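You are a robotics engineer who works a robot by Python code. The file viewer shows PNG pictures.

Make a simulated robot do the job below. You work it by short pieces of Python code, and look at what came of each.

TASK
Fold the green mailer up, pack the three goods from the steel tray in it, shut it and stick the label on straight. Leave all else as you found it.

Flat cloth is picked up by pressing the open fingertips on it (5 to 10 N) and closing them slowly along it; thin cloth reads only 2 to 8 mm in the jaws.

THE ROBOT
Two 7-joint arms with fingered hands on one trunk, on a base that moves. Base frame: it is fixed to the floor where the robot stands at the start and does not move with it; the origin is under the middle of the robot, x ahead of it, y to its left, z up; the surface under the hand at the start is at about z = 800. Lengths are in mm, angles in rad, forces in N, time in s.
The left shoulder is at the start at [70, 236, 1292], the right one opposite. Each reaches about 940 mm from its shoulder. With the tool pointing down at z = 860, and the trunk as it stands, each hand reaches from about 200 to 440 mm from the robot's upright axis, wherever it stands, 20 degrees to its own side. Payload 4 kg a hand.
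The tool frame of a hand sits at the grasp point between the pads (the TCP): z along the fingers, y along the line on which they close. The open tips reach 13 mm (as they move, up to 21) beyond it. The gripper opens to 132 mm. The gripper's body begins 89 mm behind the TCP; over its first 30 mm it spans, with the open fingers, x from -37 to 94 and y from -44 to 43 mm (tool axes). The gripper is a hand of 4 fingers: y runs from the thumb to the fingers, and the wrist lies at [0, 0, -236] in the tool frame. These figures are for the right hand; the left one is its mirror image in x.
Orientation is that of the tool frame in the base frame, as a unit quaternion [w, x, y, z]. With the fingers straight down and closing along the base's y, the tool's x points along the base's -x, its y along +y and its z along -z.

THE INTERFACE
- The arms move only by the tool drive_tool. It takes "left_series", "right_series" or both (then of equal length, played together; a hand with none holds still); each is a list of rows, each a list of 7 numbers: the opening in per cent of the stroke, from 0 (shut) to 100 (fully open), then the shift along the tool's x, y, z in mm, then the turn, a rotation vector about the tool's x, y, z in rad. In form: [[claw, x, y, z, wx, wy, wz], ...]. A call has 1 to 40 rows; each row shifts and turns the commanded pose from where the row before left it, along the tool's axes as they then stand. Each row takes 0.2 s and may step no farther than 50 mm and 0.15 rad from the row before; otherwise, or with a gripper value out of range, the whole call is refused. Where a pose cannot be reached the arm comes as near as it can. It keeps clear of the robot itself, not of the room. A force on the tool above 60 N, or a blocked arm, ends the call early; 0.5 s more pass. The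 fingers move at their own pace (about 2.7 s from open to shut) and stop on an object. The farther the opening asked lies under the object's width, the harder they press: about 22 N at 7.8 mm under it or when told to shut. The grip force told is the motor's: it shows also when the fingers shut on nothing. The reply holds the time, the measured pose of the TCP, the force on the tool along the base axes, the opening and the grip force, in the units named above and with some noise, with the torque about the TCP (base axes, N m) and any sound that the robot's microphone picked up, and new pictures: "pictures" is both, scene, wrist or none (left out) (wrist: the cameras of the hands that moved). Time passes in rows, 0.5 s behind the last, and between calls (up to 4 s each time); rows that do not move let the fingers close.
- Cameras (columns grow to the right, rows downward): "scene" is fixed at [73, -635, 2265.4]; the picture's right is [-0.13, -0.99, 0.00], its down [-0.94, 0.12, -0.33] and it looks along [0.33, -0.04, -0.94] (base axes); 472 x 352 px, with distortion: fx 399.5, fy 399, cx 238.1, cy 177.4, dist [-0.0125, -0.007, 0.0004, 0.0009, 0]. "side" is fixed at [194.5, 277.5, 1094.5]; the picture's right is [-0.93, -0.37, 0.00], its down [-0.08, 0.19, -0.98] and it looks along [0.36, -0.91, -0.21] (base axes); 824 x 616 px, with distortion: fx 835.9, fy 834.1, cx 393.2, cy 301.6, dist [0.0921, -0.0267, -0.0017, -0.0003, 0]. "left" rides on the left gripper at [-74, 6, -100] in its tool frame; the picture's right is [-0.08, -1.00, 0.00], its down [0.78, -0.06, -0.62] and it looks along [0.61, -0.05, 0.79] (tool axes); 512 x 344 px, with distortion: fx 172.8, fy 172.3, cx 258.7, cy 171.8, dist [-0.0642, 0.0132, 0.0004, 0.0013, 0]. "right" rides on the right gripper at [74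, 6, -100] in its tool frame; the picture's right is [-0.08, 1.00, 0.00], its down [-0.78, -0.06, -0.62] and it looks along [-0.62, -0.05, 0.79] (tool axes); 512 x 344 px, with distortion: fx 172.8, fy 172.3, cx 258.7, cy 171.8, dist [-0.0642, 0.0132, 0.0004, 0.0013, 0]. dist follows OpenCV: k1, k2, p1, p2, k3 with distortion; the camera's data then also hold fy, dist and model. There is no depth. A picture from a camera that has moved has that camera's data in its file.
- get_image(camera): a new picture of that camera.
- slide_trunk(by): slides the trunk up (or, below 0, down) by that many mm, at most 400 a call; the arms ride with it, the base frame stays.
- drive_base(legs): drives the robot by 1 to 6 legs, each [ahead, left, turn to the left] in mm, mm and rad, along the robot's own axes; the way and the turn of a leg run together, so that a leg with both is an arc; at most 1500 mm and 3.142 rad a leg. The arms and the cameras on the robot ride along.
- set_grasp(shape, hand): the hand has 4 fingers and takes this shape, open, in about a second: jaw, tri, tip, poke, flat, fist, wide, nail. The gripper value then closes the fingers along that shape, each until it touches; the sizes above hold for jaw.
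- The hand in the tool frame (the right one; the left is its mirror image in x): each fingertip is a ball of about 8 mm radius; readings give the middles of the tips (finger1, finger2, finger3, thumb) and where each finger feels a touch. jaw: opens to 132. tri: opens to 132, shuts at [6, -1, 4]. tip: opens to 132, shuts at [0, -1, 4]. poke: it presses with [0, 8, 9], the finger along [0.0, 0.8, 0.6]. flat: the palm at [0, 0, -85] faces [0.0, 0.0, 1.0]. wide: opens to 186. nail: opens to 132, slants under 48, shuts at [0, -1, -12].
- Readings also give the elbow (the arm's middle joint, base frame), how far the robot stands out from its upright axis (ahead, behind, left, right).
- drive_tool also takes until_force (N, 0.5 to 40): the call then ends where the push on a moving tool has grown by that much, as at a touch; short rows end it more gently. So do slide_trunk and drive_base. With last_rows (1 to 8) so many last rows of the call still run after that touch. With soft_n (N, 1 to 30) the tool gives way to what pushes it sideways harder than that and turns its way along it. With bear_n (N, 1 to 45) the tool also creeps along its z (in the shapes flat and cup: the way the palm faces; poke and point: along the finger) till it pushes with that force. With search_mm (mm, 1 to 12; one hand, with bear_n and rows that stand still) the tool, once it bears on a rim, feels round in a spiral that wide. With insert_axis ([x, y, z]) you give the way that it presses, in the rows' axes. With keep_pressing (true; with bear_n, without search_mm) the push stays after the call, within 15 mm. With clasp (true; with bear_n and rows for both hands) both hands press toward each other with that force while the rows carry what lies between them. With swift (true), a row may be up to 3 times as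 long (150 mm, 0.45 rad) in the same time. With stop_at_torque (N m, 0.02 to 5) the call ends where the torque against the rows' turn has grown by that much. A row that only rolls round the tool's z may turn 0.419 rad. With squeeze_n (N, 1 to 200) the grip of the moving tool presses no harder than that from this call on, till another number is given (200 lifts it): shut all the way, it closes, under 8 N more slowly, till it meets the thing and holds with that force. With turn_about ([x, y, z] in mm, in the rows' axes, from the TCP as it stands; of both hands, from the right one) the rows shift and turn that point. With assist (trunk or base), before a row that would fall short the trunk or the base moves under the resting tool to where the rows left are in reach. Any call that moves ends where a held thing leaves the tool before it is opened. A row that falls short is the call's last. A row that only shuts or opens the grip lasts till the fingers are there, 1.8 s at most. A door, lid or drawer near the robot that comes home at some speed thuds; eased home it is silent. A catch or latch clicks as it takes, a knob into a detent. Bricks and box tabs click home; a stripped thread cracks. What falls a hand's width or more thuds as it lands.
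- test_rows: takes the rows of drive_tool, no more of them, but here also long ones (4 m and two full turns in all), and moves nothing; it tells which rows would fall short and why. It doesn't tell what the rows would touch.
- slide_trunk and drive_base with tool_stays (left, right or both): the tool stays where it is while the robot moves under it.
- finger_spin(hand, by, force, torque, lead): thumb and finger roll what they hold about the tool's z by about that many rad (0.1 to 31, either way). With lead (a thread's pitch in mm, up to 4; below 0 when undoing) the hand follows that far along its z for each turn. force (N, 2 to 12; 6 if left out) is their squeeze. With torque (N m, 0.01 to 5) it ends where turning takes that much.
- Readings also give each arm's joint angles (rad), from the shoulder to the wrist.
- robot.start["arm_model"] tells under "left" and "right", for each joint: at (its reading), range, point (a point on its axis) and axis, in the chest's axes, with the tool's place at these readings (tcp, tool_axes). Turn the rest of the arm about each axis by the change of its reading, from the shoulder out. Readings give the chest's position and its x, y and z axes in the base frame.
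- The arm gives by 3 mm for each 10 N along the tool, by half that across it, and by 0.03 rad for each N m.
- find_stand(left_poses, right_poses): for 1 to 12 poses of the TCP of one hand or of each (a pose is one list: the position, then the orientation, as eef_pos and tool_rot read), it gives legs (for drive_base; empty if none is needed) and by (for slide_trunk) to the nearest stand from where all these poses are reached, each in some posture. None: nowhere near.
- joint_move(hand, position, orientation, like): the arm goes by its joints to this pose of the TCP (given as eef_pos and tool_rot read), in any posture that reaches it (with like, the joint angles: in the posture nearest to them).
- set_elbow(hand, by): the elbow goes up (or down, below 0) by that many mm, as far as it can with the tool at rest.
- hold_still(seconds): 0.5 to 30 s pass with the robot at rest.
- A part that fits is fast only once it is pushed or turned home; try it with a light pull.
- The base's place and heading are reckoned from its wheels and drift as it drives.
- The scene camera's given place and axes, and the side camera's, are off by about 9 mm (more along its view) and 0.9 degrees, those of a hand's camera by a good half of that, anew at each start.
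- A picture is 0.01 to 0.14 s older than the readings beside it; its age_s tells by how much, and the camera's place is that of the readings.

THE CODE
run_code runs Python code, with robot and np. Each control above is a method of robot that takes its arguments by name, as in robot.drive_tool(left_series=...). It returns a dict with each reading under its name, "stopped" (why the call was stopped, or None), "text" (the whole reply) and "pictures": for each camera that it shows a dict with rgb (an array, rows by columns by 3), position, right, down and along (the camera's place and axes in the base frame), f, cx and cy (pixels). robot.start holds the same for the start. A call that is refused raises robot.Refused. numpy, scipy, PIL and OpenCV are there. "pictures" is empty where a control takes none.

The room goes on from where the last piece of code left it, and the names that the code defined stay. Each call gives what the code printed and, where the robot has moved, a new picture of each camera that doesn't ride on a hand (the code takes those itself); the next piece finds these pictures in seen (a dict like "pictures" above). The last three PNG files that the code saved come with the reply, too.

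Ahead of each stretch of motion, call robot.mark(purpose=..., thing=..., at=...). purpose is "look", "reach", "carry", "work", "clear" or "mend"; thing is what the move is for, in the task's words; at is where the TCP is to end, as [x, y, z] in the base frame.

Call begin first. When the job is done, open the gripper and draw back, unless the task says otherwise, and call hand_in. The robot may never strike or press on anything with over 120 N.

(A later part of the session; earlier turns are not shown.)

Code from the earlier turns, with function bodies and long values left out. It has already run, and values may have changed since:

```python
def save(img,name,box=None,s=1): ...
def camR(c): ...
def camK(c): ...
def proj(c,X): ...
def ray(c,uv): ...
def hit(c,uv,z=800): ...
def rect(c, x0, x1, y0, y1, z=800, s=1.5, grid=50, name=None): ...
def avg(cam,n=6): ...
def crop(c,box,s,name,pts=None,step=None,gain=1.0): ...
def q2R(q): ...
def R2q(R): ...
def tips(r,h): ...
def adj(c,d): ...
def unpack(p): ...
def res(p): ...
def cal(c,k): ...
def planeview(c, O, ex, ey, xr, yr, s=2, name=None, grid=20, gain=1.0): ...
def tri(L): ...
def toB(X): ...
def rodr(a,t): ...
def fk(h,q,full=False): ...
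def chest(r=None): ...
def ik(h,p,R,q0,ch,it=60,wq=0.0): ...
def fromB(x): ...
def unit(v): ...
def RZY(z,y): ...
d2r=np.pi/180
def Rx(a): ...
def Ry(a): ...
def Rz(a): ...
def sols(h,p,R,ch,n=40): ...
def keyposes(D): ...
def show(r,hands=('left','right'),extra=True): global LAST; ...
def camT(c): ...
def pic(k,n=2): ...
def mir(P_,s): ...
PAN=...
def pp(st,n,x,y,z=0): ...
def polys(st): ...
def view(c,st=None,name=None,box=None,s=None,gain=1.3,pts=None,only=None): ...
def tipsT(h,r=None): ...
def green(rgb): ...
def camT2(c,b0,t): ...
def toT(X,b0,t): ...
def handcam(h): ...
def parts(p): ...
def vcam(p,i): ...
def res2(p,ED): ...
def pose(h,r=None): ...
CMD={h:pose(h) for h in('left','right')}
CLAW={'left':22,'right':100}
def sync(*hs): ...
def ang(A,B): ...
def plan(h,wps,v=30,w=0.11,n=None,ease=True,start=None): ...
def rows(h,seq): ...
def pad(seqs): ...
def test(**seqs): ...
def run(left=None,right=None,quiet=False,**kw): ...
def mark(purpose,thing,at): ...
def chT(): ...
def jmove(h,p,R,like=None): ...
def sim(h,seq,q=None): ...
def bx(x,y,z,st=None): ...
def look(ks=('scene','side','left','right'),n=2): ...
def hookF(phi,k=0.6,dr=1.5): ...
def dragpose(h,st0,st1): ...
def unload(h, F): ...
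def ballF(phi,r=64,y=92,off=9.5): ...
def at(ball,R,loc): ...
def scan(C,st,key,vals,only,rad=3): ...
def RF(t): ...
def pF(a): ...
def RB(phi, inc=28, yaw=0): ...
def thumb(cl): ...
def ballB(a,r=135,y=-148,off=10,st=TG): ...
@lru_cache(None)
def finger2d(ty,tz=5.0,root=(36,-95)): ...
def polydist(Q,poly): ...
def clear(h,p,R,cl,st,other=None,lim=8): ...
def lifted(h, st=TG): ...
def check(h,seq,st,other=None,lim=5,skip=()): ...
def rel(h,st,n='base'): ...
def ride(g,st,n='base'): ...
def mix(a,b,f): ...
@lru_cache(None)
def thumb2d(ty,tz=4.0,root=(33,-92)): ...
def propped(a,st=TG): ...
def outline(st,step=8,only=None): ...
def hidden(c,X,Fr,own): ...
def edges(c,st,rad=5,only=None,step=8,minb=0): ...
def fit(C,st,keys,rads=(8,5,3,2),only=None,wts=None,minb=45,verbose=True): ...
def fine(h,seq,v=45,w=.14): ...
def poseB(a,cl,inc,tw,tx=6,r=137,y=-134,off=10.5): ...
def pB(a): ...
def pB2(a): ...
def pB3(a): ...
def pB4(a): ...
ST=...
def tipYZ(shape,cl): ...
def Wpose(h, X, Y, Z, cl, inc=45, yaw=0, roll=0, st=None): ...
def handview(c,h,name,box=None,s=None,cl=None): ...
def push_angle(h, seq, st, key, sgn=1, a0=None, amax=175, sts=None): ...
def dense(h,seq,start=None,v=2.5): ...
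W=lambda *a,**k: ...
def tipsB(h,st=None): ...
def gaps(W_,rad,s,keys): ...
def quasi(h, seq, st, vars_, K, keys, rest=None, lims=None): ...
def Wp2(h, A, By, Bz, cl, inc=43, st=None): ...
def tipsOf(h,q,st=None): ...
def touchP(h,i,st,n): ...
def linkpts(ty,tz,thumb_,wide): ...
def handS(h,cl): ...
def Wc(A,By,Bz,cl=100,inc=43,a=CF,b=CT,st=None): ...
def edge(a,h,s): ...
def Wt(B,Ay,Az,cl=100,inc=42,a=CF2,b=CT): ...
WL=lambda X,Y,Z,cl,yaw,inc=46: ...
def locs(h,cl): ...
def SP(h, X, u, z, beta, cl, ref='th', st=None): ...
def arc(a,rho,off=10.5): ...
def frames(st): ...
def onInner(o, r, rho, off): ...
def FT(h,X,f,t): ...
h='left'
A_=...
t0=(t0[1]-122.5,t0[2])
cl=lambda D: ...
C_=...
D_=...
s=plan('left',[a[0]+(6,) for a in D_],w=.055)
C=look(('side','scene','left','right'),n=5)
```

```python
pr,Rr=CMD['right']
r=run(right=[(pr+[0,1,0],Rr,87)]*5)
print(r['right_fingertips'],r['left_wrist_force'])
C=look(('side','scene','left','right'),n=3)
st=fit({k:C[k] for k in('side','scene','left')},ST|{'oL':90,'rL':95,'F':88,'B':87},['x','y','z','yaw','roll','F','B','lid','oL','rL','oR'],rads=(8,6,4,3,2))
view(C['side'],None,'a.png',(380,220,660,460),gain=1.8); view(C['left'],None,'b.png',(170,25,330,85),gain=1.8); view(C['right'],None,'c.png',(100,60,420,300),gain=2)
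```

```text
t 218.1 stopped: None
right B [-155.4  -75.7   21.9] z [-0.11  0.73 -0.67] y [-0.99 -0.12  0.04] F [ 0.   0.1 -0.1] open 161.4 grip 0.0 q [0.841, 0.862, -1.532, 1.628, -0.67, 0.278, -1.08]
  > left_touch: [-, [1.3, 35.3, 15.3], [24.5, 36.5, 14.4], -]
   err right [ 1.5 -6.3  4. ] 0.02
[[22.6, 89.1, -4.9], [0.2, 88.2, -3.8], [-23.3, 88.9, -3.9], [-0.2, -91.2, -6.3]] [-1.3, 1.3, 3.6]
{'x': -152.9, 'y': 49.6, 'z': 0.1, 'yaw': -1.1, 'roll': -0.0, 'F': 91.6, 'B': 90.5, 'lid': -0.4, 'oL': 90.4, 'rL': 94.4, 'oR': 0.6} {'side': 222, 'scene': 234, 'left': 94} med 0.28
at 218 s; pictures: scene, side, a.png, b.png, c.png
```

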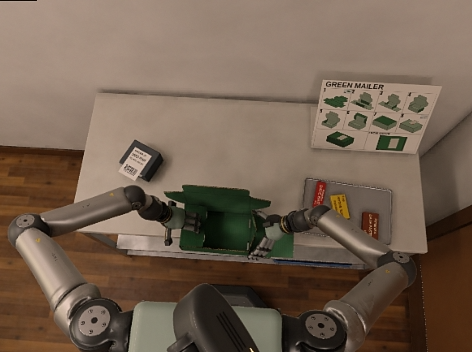

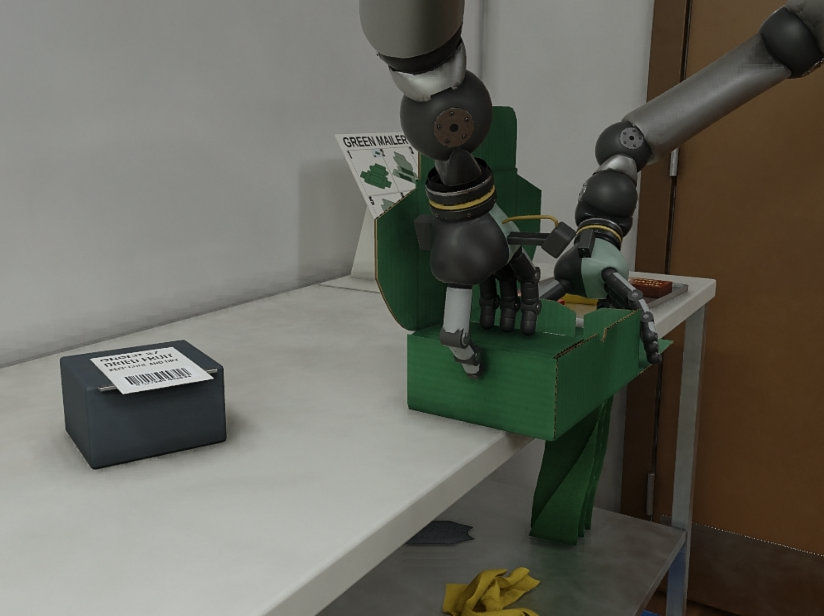

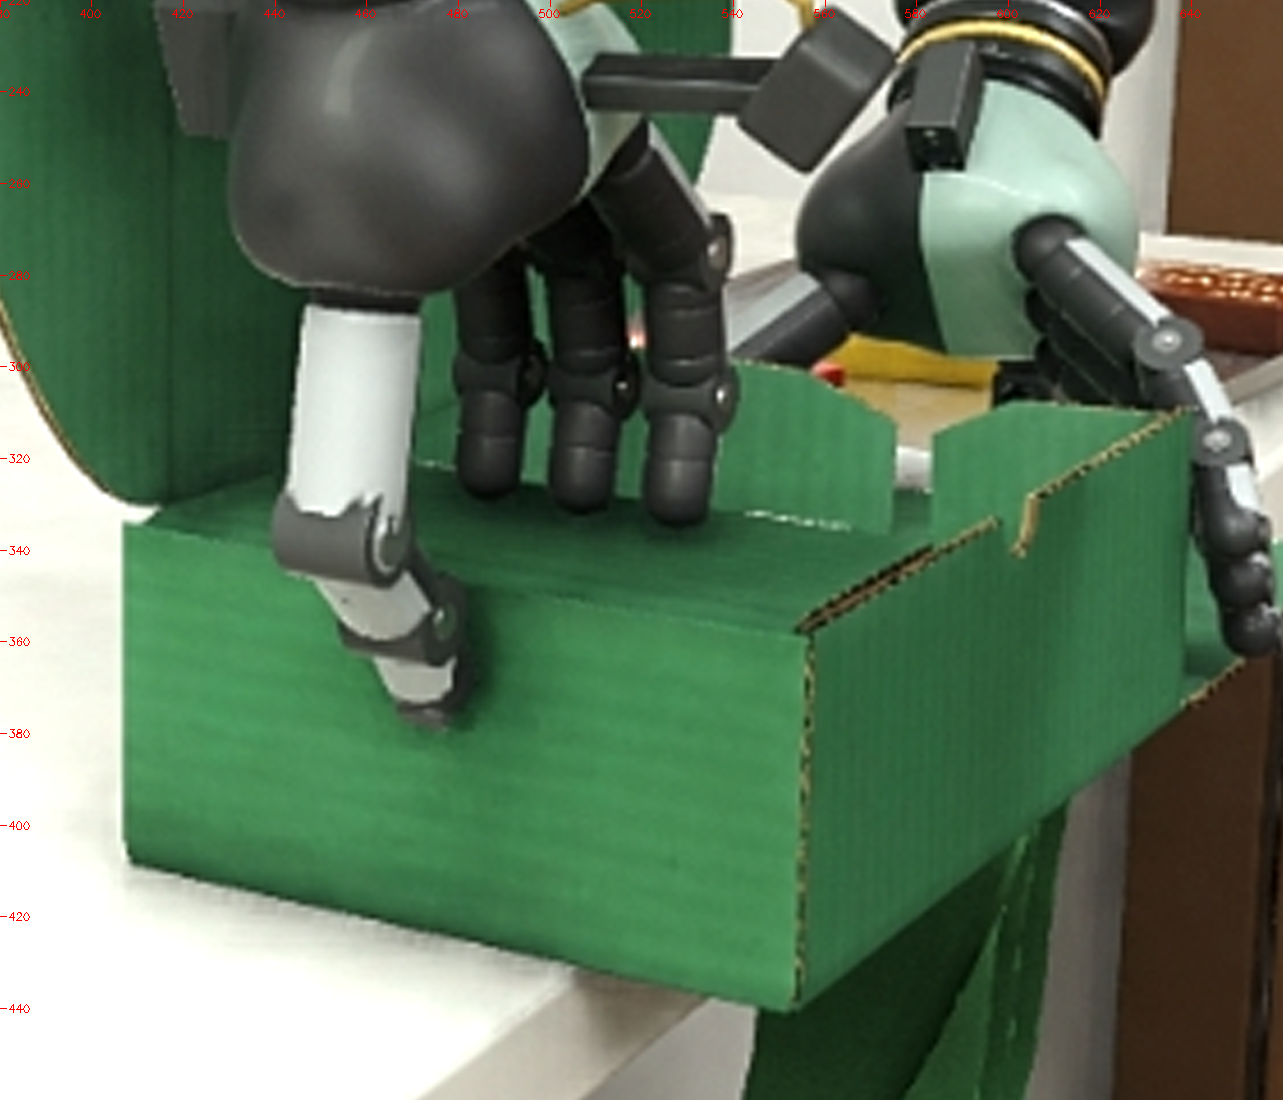

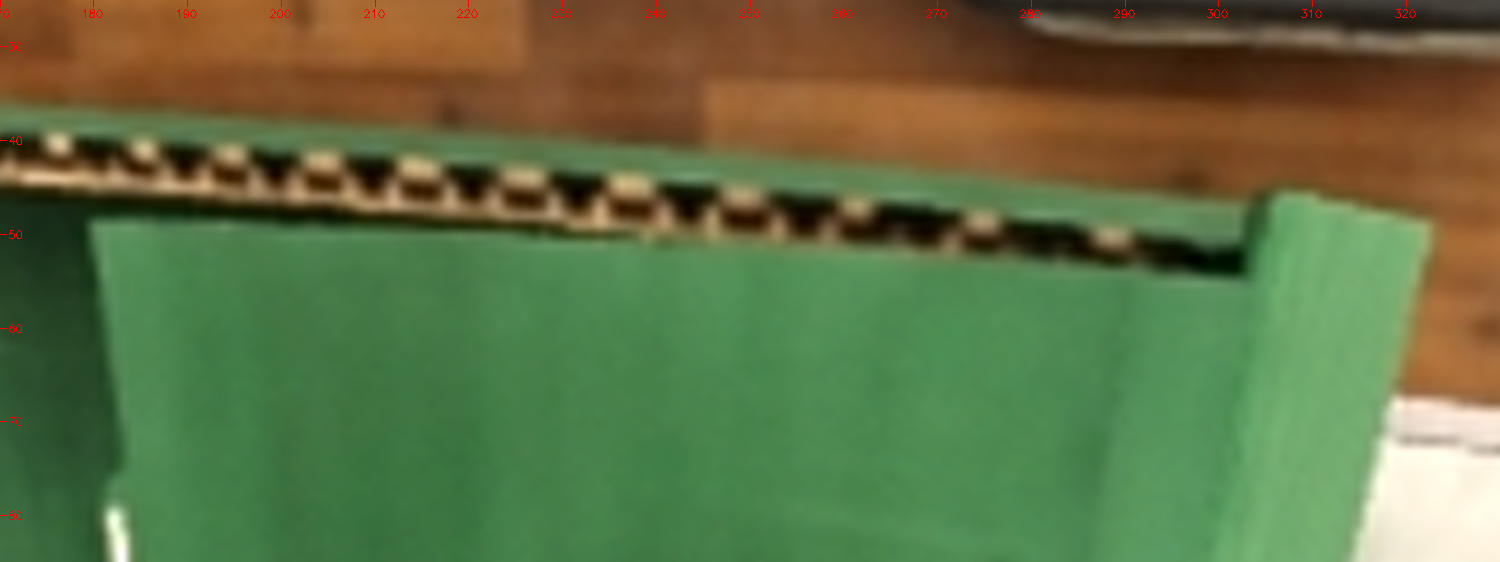

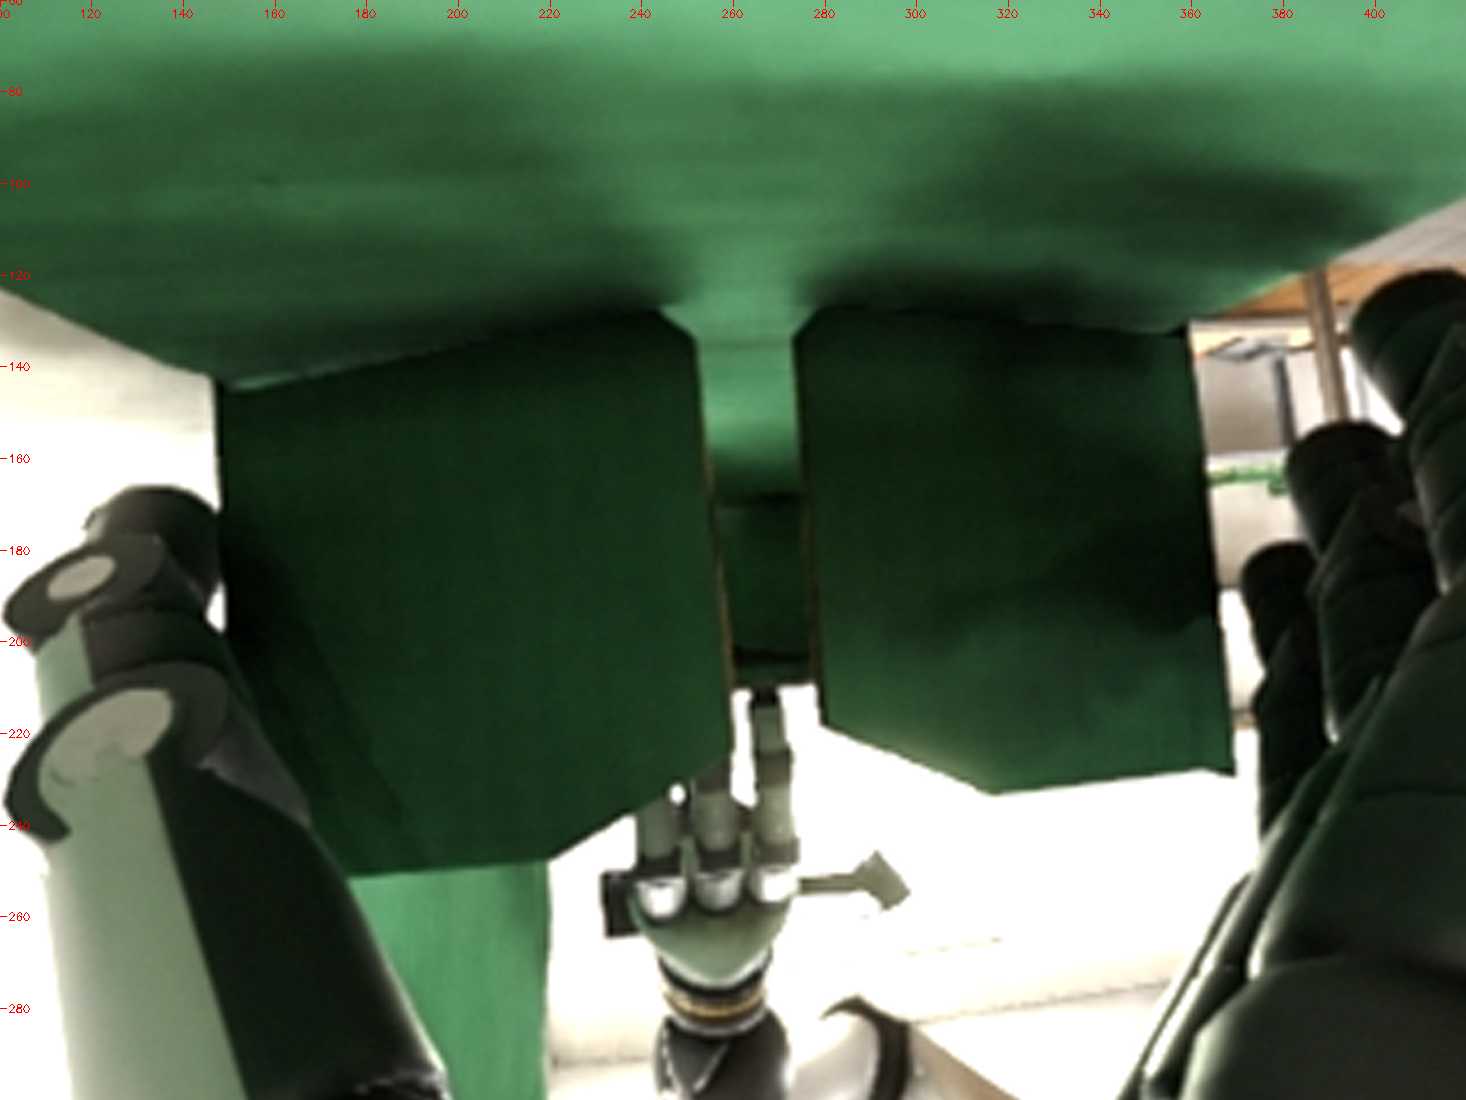

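```python
sync('right','left'); ST.update(x=-153,y=49.8,yaw=-1.1)
tb=tipsB('left'); print(tb)
f=(tb[:3,1].mean()-122.5,tb[:3,2].mean()); t=(tb[3,1]-122.5,tb[3,2])
e=FT('left',-2,(f[0]+0.5,f[1]+6),(t[0]-1,t[1]+1)); print(e[2],CLAW['left'])
CLAW['left']=30.5
e=(e[0],e[1],33)
s=plan('left',[e+(3,)],w=.05)
r=run(left=s+[s[-1]]*3)
print(r['left_fingertips'],r.get('left_mean force'))
C=look(('side','scene','left','right'),n=3)
st=fit({k:C[k] for k in('side','scene','left')},ST|{'oL':90,'rL':0,'sL':84,'iL':5,'F':88,'B':87},['x','y','z','yaw','roll','F','B','lid','oL','sL','iL'],rads=(8,6,4,3,2))
view(C['side'],None,'a.png',(380,220,660,460),gain=1.8); view(C['left'],None,'b.png',(170,25,330,85),gain=1.8); print(tipsB('left'))
```

```text
[[-26.9  65.2  84.9]
 [ -3.3  65.3  83. ]
 [ 19.3  64.3  83.9]
 [ -3.2 134.5  57.5]]
30.784234558671375 25.664985132939897
t 220.0 stopped: None
left B [-153.7  150.3   78. ] z [-0.01 -0.41 -0.91] y [-0.02 -0.91  0.41] F [-0.4  0.   1.4] open 61.1 grip 0.2 q [1.199, 0.925, -1.73, 1.967, -0.876, -0.119, 0.876]
  > left_touch: [[-21.9, 40.6, 13.8], -, [24.0, 40.2, 14.7], -]
  > right_touch: [-, -, -, [-1.8, -79.9, -10.5]]
   err left [-0.7 -0.4 -1. ] 0.009
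[[-22.4, 39.1, 5.2], [0.5, 38.8, 5.4], [23.0, 39.7, 5.1], [-0.2, -40.3, 2.7]] [-0.34, 0.1, 1.38]
{'x': -152.9, 'y': 49.9, 'z': -0.2, 'yaw': -1.5, 'roll': 0.1, 'F': 88.6, 'B': 88.6, 'lid': -1.2, 'oL': 89.4, 'sL': 86.2, 'iL': 0.1} {'side': 236, 'scene': 271, 'left': 169} med 0.32
[[-25.1  62.8  89.4]
 [ -2.2  62.9  89.1]
 [ 20.3  62.2  89.7]
 [ -2.8 136.1  59. ]]
at 220 s; pictures: scene, side, a.png, b.png
```

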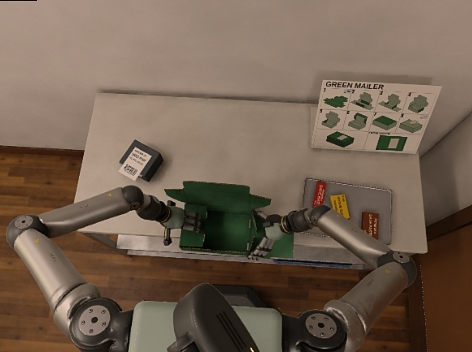

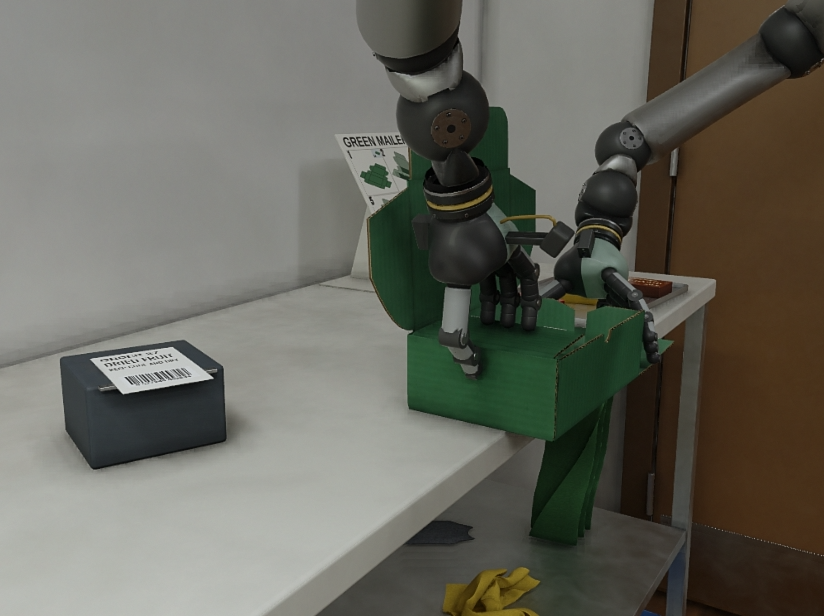

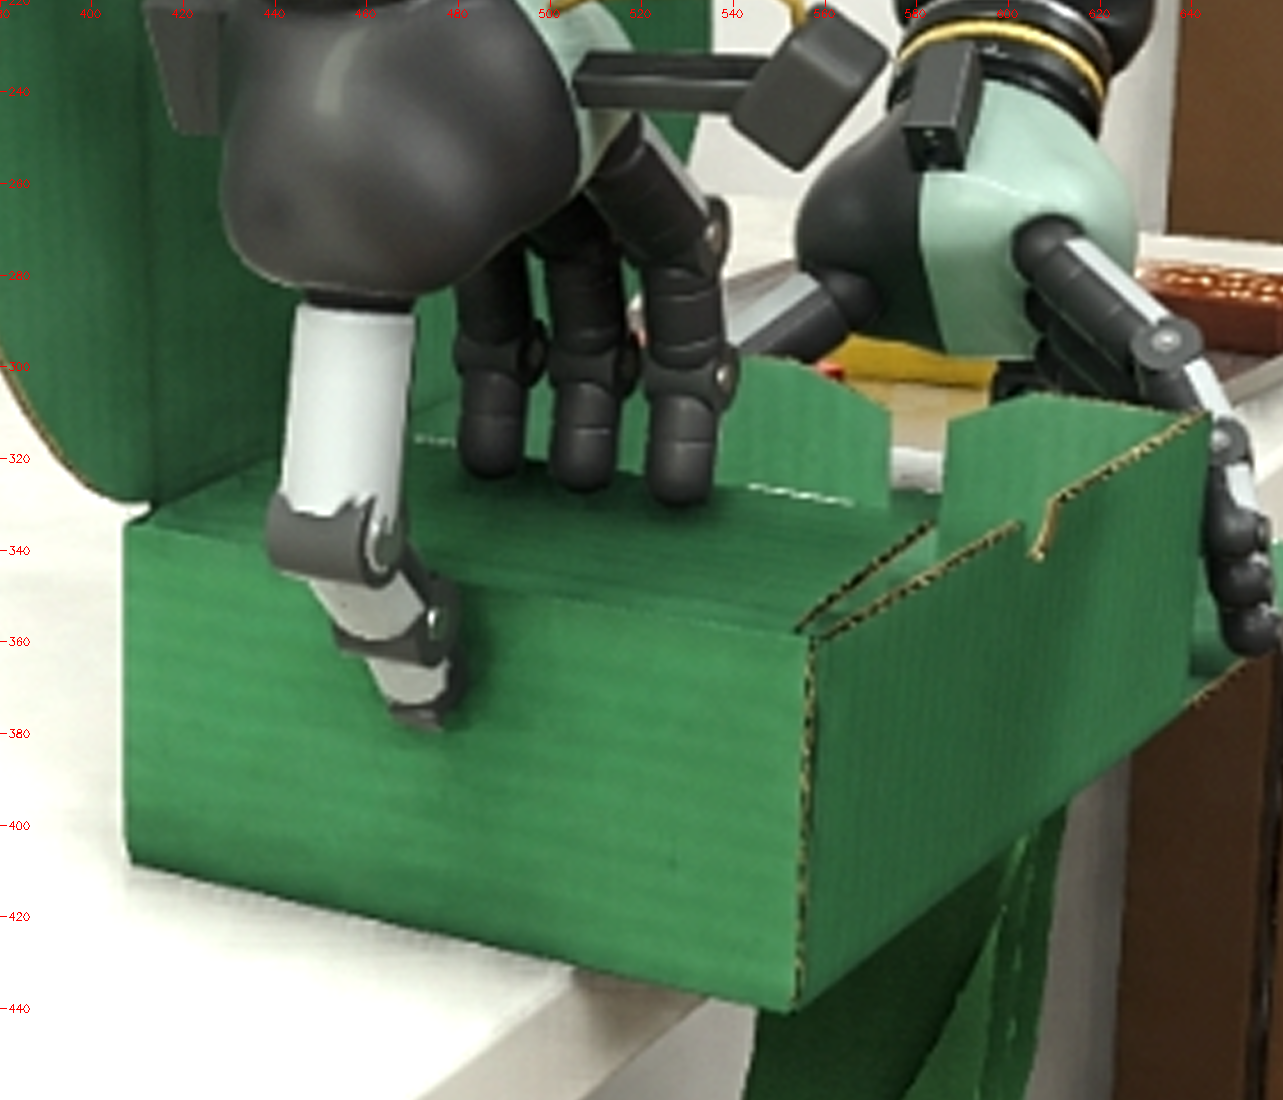

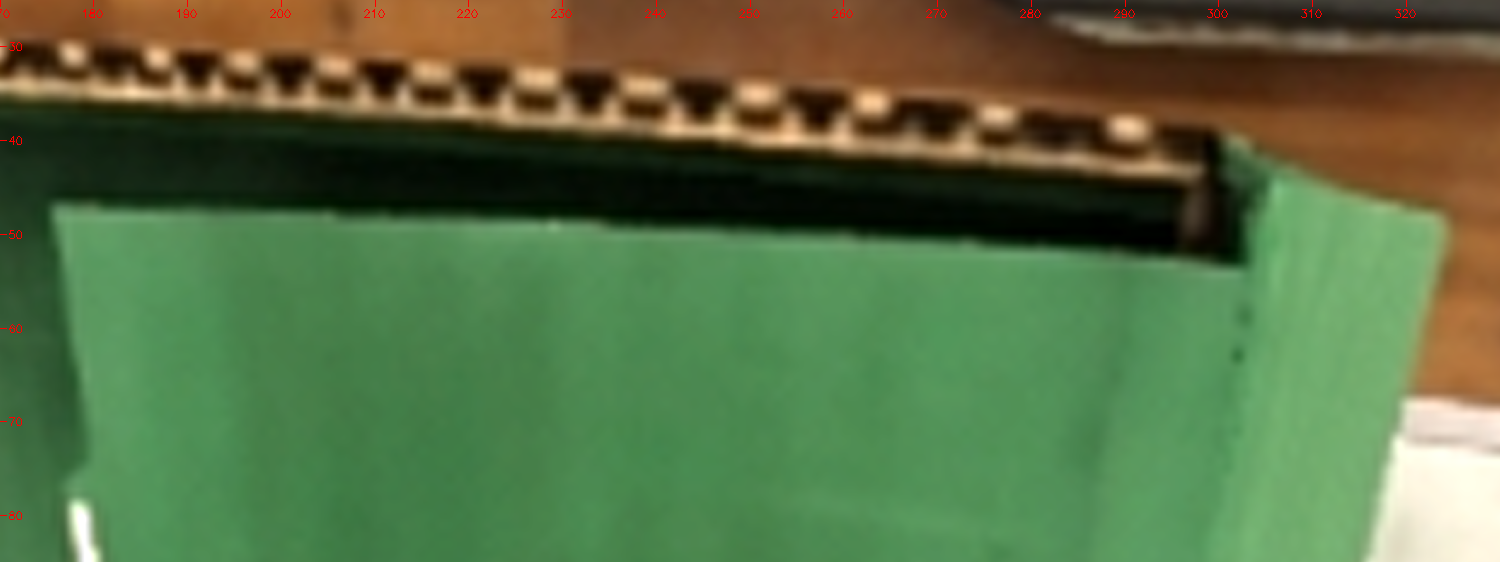

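```python
def onI(r2,rho,off=9,o=90,s1=87):
    d=lambda a:np.array([np.cos(a*d2r),np.sin(a*d2r)]); a=o+s1+r2
    return np.array([0,-1.])+77.5*d(o)+7*d(o+s1)+rho*d(a)+off*d(a-90)
ST.update(x=-153,y=49.8,yaw=-1.3,F=88.6,B=88.3,lid=0,oL=90,rL=0)
D_=[(FT(h,-2,onI(r2,rho),(10.5,tz)),r2) for r2,rho,tz in((8,53,56),(20,52,54),(33,51,51),(45,50,47))]
for q,r2 in D_: print(r2,'beta',round(np.degrees(np.arcsin(-q[1][2,2]))),'cl',round(q[2]),tipsOf(h,q)['f2tip'],tipsOf(h,q)['thtip'],clear(h,*q,ST|{'sL':87,'iL':r2},lim=4))
s=plan('left',[a[0]+(4,) for a in D_],w=.045); print(len(s))
if test(left=s):
    r=run(left=s+[s[-1]]*4,until_force=9)
    print(r.get('left_mean force'),r.get('right_wrist_force'),r['left_fingertips'])
    C=look(('side','scene','left','right'),n=2)
    st=fit({k:C[k] for k in('side','scene','left')},ST|{'sL':87,'iL':40},['x','y','z','yaw','F','B','lid','oL','iL'],rads=(8,6,4,3,2))
    view(C['side'],None,'b.png',(380,220,660,460),gain=1.8,pts=tipsT('left')); view(C['left'],st,'a.png',gain=1.5,pts=tipsT('left')); print(tipsB('left'))
```

```text
8 beta 70 cl 31 [-2.0, 62.0, 81.0] [-2.0, 133.0, 57.0] {'thtip-oL': 0.3, 'thd-oL': 3.8, 'f1tip-iL': -0.0, 'f2tip-iL': -0.0, 'f3tip-iL': -0.0}
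20 beta 77 cl 29 [-2.0, 63.0, 70.0] [-2.0, 133.0, 55.0] {'thtip-oL': 0.2, 'thd-oL': 3.3, 'f1tip-iL': -0.0, 'f2tip-iL': -0.0, 'f3tip-iL': -0.0}
33 beta 83 cl 26 [-2.0, 67.0, 59.0] [-2.0, 132.0, 52.0] {'thtip-oL': -0.2, 'thd-oL': 2.6, 'f1tip-iL': -0.2, 'f2tip-iL': -0.2, 'f3tip-iL': -0.2}
45 beta 87 cl 23 [-2.0, 72.0, 50.0] [-2.0, 132.0, 48.0] {'thtip-oL': -0.1, 'thd-oL': 2.5, 'f1tip-iL': -0.1, 'f2tip-iL': -0.1, 'f3tip-iL': -0.1}
11
11 rows: every row is in reach
t 223.7 stopped: None
left B [-153.2  152.9   52.7] z [-0.01 -0.05 -1.  ] y [-0.02 -1.    0.05] F [ 0.1 -0.5  2.6] open 39.9 grip 0.6 q [1.265, 0.623, -1.798, 1.89, -1.208, -0.344, 1.194]
  > left_touch: [[-22.5, 24.7, 10.7], [0.1, 24.3, 9.6], [22.5, 24.0, 10.0], [0.3, -21.1, 3.6]]
  > right_touch: [-, -, [-25.6, 81.7, -0.8], [-2.5, -79.0, -11.6]]
   err left [-0.5  0.9 -0.9] 0.008
[-0.02, -0.55, 2.58] [-1.5, 0.1, 0.1] [[-22.5, 29.1, 5.8], [0.3, 29.0, 6.5], [22.5, 28.8, 4.6], [0.2, -30.0, 3.7]]
{'x': -152.8, 'y': 48.4, 'z': -0.2, 'yaw': -1.9, 'F': 89.2, 'B': 87.1, 'lid': -0.2, 'oL': 89.5, 'iL': 44.9} {'side': 224, 'scene': 138, 'left': 83} med 0.27
[[-24.9  73.6  48.4]
 [ -2.1  73.8  47.6]
 [ 20.1  74.2  49.4]
 [ -2.5 132.9  47.6]]
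at 224 s; pictures: scene, side, b.png, a.png
```

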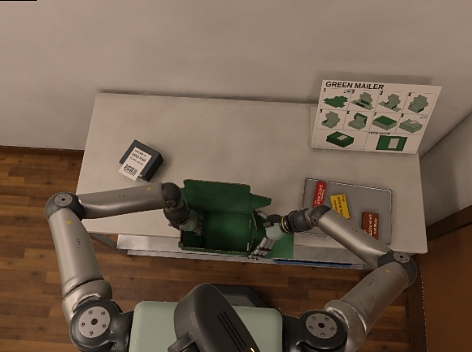

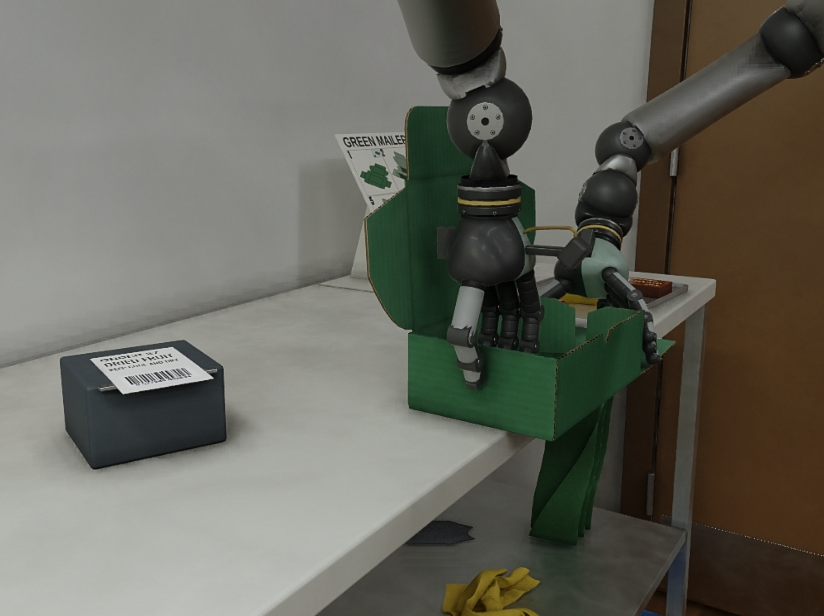

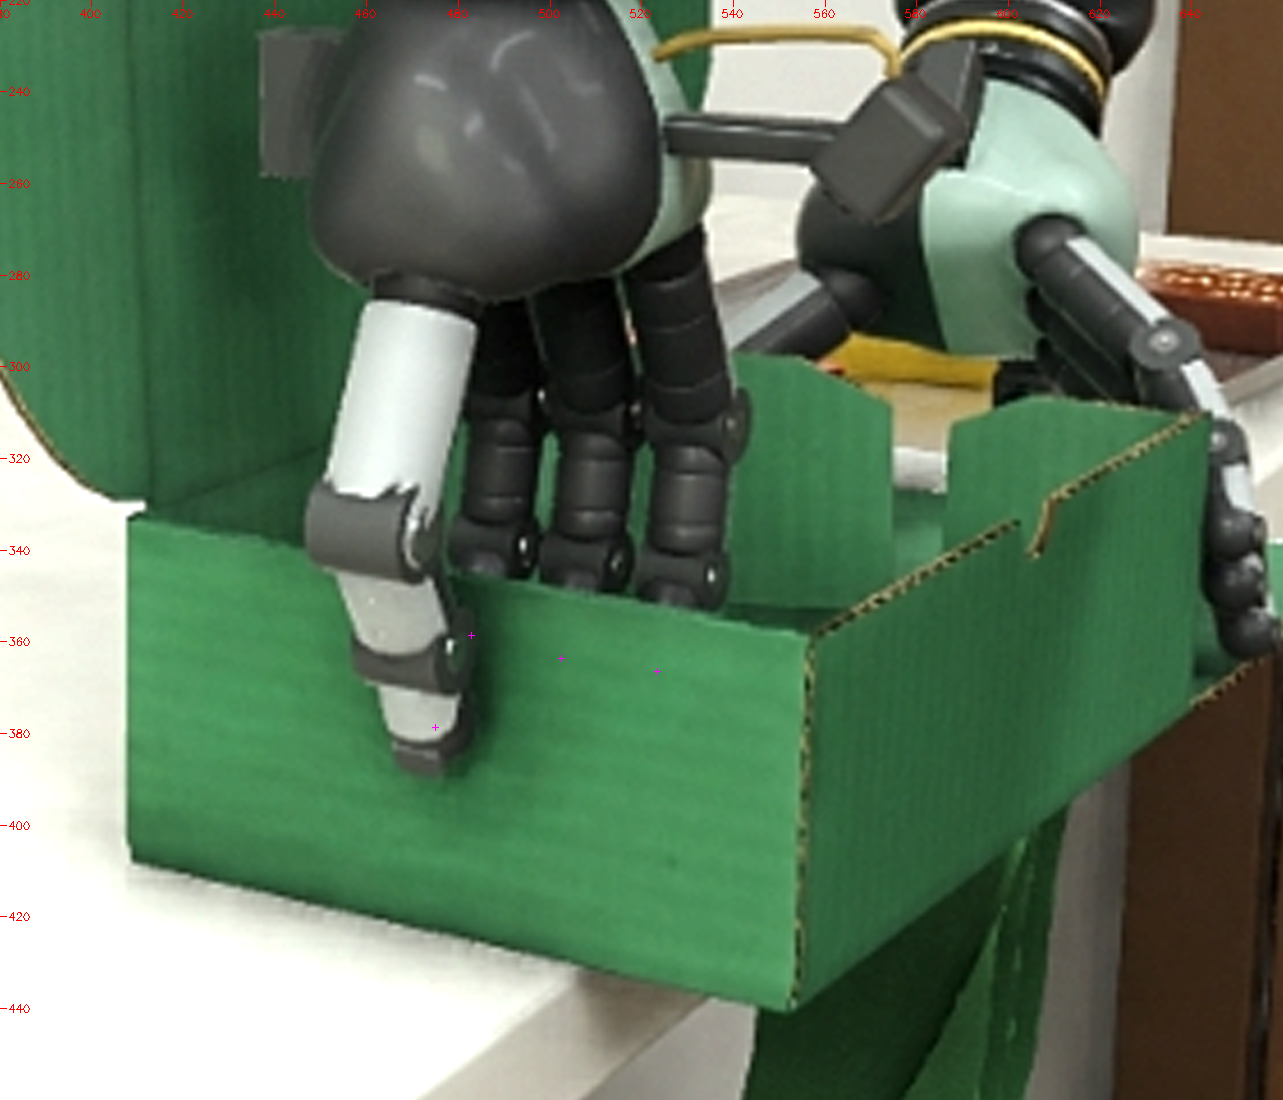

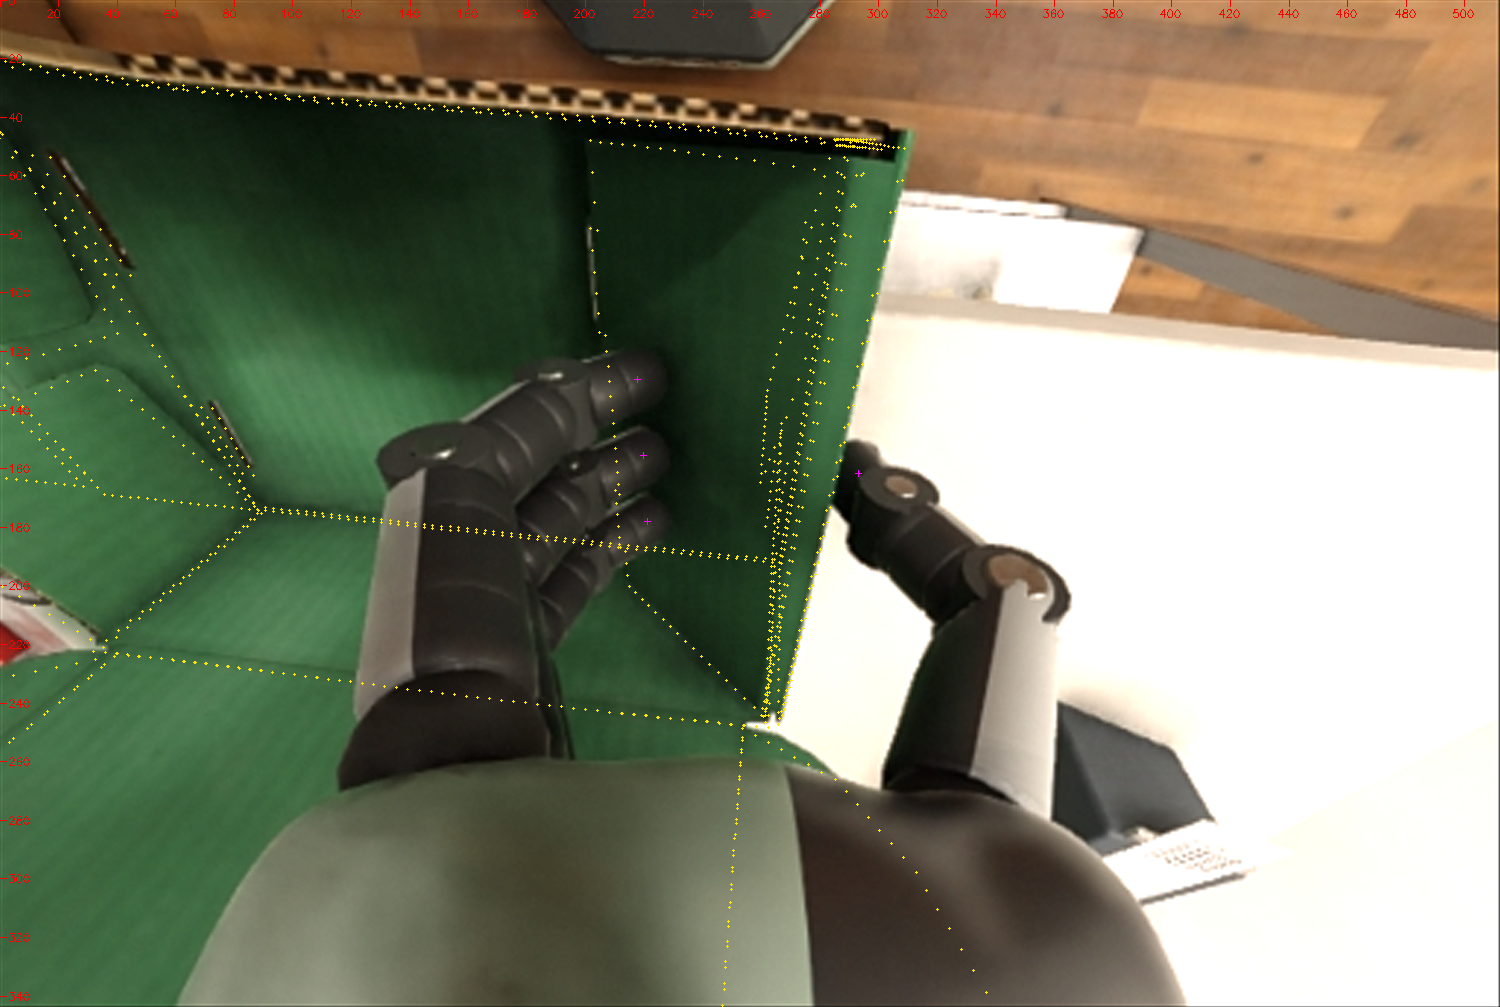

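```python
ST.update(x=-153,y=49.4,yaw=-1.6,F=89,B=87.5)
D_=[(FT(h,-2,onI(r2,rho),(10.3,tz)),r2) for r2,rho,tz in((58,50,40),(70,50,33),(82,50,29))]
for q,r2 in D_: print(r2,'beta',round(np.degrees(np.arcsin(-q[1][2,2]))),'cl',round(q[2]),tipsOf(h,q)['f2tip'],tipsOf(h,q)['thtip'],clear(h,*q,ST|{'sL':87,'iL':r2},lim=4))
s=plan('left',[a[0]+(2.2,) for a in D_],w=.045); print(len(s))
if test(left=s):
    r=run(left=s+[s[-1]]*4,until_force=12)
    print(r.get('left_mean force'),r.get('right_wrist_force'),r['left_fingertips'])
    C=look(('side','scene','left','right'),n=2)
    st=fit({k:C[k] for k in('side','scene')},ST|{'sL':87,'iL':80},['x','y','z','yaw','F','B','lid','oL'],rads=(8,6,4,3,2))
    view(C['side'],None,'b.png',(380,220,660,460),gain=1.8,pts=tipsT('left')); view(C['left'],None,'a.png',(150,20,370,200),gain=2.5,pts=tipsT('left')); print(tipsB('left'))
```

```text
58 beta 89 cl 19 [-2.0, 80.0, 41.0] [-2.0, 132.0, 41.0] {'thtip-oL': -0.4, 'thd-oL': 2.2, 'f1tip-iL': -0.2, 'f2tip-iL': -0.2, 'f3tip-iL': -0.2}
70 beta 88 cl 15 [-2.0, 88.0, 34.0] [-2.0, 133.0, 34.0] {'thtip-oL': 0.0, 'thd-oL': 2.8, 'f1tip-iL': 0.2, 'f2tip-iL': 0.2, 'f3tip-iL': 0.2}
82 beta 89 cl 10 [-2.0, 97.0, 30.0] [-2.0, 133.0, 30.0] {'f2tip-eFL': 3.3, 'thtip-oL': 0.1, 'thd-oL': 2.9, 'f1tip-iL': 0.2, 'f1d-iL': 3.9, 'f2tip-iL': 0.2, 'f2d-iL': 3.9, 'f3tip-iL': 0.2, 'f3d-iL': 3.9}
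13
13 rows: every row is in reach
t 227.4 stopped: None
left B [-154.   162.5   37.3] z [-0.   -0.01 -1.  ] y [-0.03 -1.    0.01] F [-0.1 -0.2  9.2] open 24.3 grip 18.2 q [1.243, 0.613, -1.819, 1.852, -1.203, -0.374, 1.164]
  > left_touch: [[-22.7, 12.8, 5.5], [-0.2, 12.8, 5.6], [22.5, 12.9, 6.1], [-0.8, -10.5, 2.1]]
  > right_touch: [-, -, [-26.2, 79.9, -0.5], [-2.4, -79.6, -11.3]]
   err left [-2.2 -1.2  3.1] 0.003
[-0.18, -0.22, 9.2] [-0.8, -1.8, 0.1] [[-22.4, 17.5, 3.8], [-0.1, 18.8, 3.6], [23.5, 17.8, 4.1], [-0.4, -16.7, 1.1]]
{'x': -153.0, 'y': 49.2, 'z': -0.0, 'yaw': -1.8, 'F': 89.3, 'B': 87.0, 'lid': -0.1, 'oL': 88.8} {'side': 222, 'scene': 141} med 0.27
[[-26.5  95.4  33.8]
 [ -4.2  94.2  34. ]
 [ 19.4  95.2  33.4]
 [ -4.6 129.7  36. ]]
at 227 s; pictures: scene, side, b.png, a.png
```

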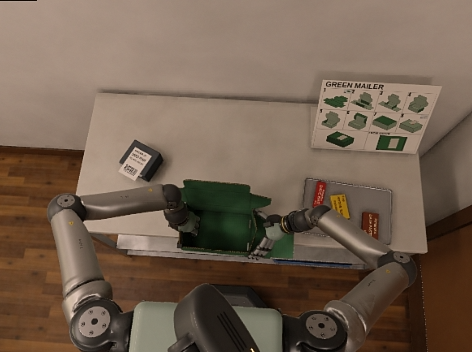

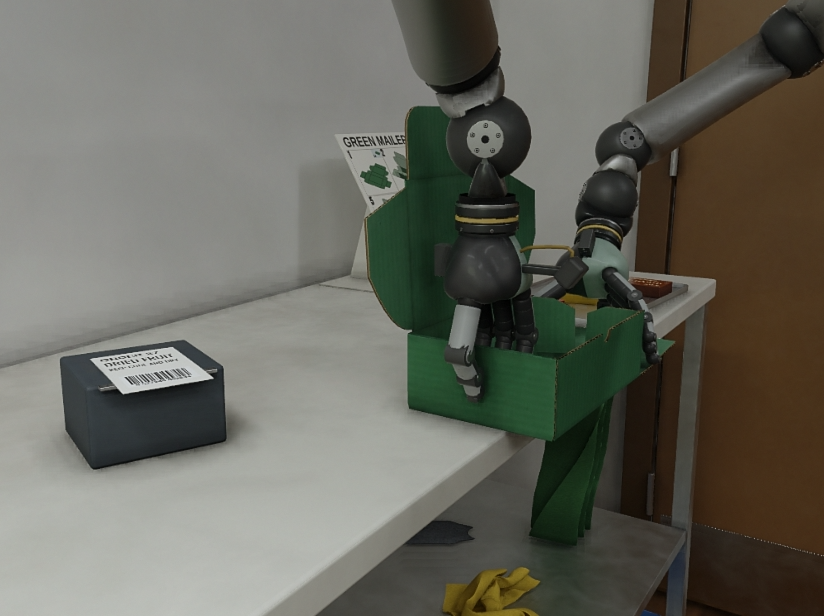

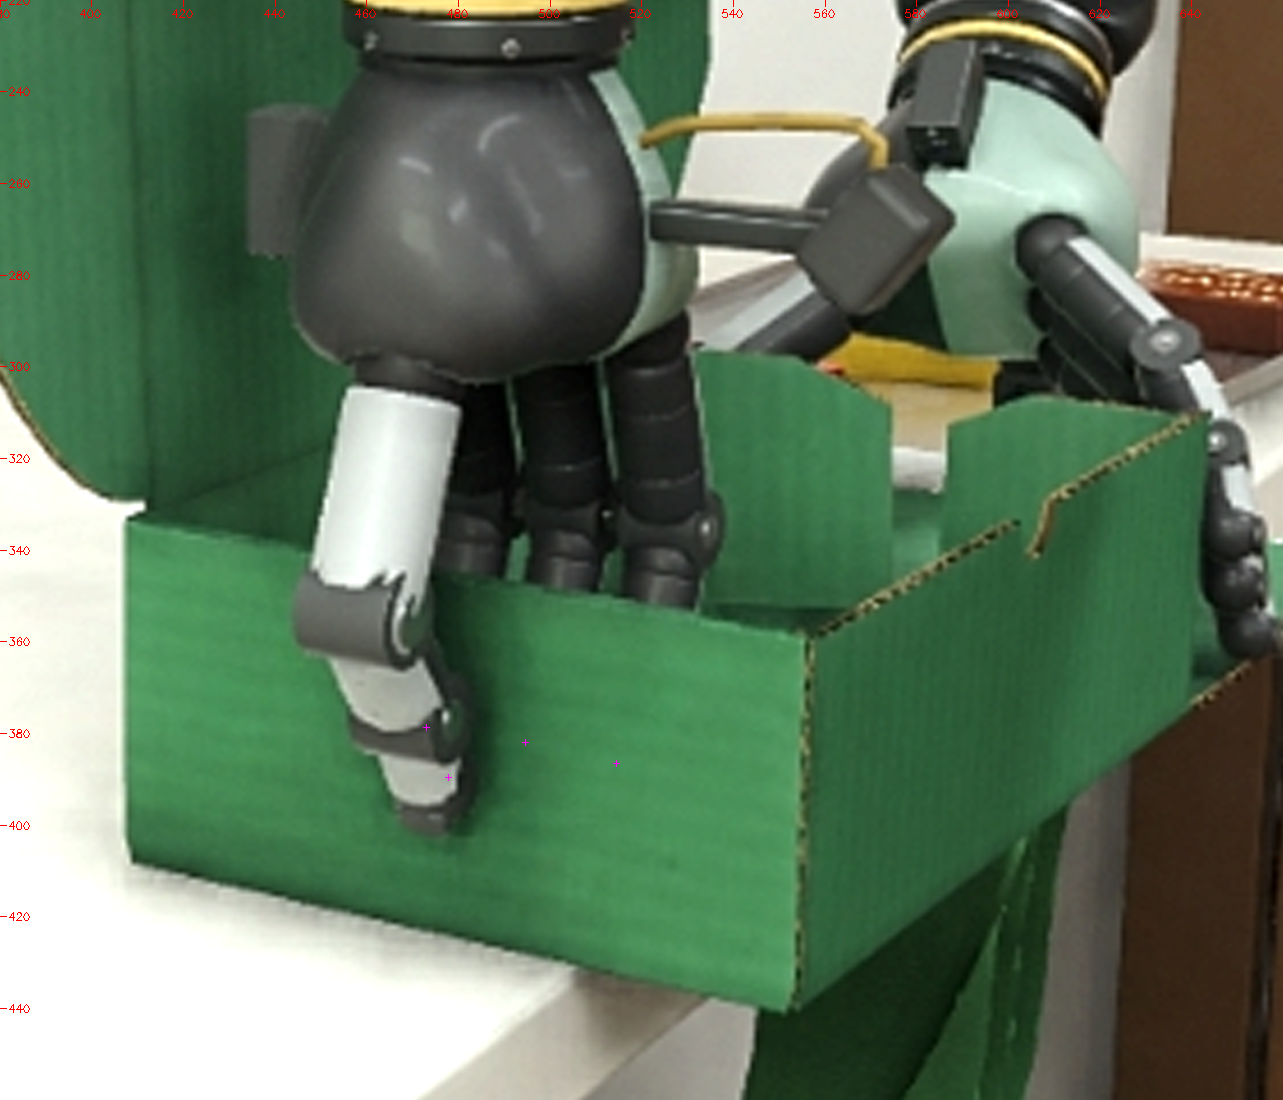

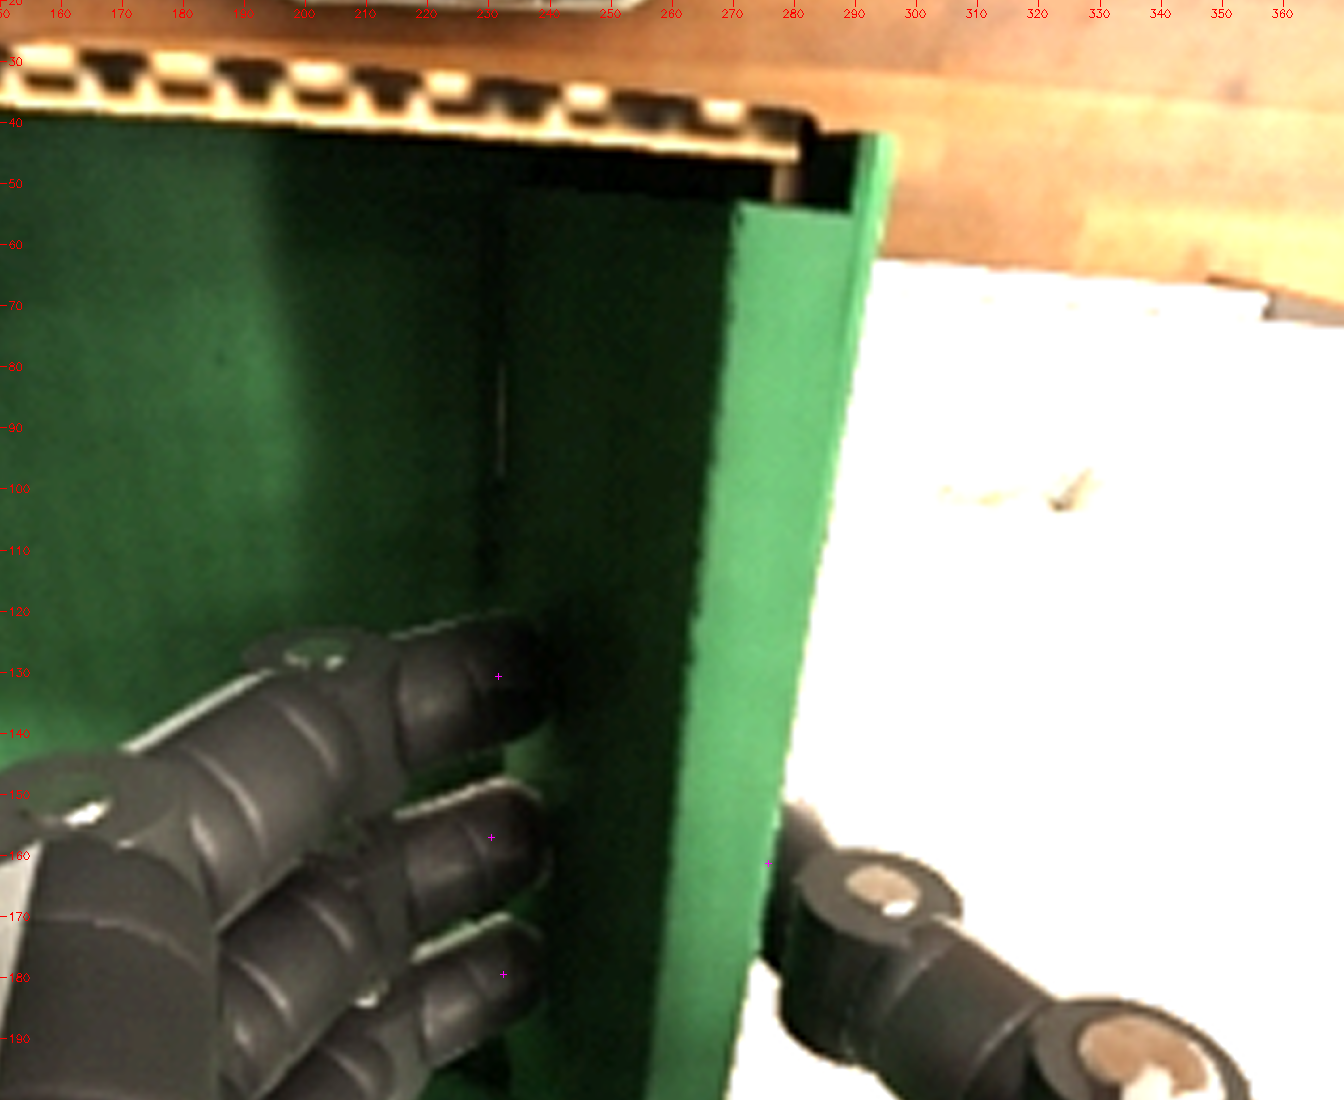

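```python
e=SP('left',-3,9.5,35,83,5); e=(e[0],e[1],0)
print(tipsOf('left',e),e[0]-CMD['left'][0])
p,R=CMD['left']
s=plan('left',[(p+[0,0,4.5],Rx(-3)@R,CLAW['left'],2.3),e+(1.2,)],w=.03); print(len(s))
r=run(left=s+[s[-1]]*5)
print(r.get('left_mean force'),r.get('right_wrist_force'),r['left_fingertips'],r['left_ft_torque']); print([l for l in r['text'].split('\n') if 'sound' in l or 'click' in l])
C=look(('side','scene','left','right'),n=3)
st=fit({k:C[k] for k in('side','scene')},ST|{'sL':87,'iL':88},['x','y','z','yaw','F','B','lid','oL'],rads=(8,6,4,3,2))
view(C['side'],None,'b.png',(380,220,660,460),gain=1.8,pts=tipsT('left')); view(C['left'],None,'a.png',(150,20,370,200),gain=3.5,pts=tipsT('left')); print(tipsB('left'))
```

```text
{'f1tip': [-26.0, 110.0, 37.0], 'f2tip': [-3.0, 110.0, 37.0], 'f3tip': [20.0, 110.0, 37.0], 'thtip': [-3.0, 127.0, 36.0], 'cam': [-55.0, 125.0, 146.0]} [-0.88  4.17  6.44]
8
t 230.1 stopped: None
left B [-152.8  169.3   38.4] z [-0.   -0.12 -0.99] y [-0.02 -0.99  0.12] F [0.3 1.2 0.1] open 12.4 grip 21.8 q [1.22, 0.721, -1.796, 1.887, -1.1, -0.335, 1.054]
  > left_touch: [[-22.8, 5.2, 2.4], [-0.3, 4.6, 3.5], [23.8, 5.3, 3.3], [-0.2, -3.7, 1.2]]
  > right_touch: [-, -, [-25.6, 82.1, -1.4], [-2.3, -80.4, -11.1]]
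   err left [-0.1  1.4 -2.3] 0.01
[0.5, 1.09, 0.06] [-1.4, -1.9, 0.6] [[-22.8, 11.5, 3.6], [0.0, 11.3, 3.3], [22.7, 11.3, 3.9], [-0.5, -10.5, 0.9]] [0.02, 0.0, 0.02]
[]
{'x': -153.8, 'y': 48.7, 'z': 1.3, 'yaw': -1.7, 'F': 89.5, 'B': 86.6, 'lid': -0.2, 'oL': 87.8} {'side': 226, 'scene': 179} med 0.32
[[-25.8 107.8  36.2]
 [ -3.  108.2  36.4]
 [ 19.7 108.3  35.8]
 [ -3.7 130.1  36.3]]
at 230 s; pictures: scene, side, b.png, a.png
```

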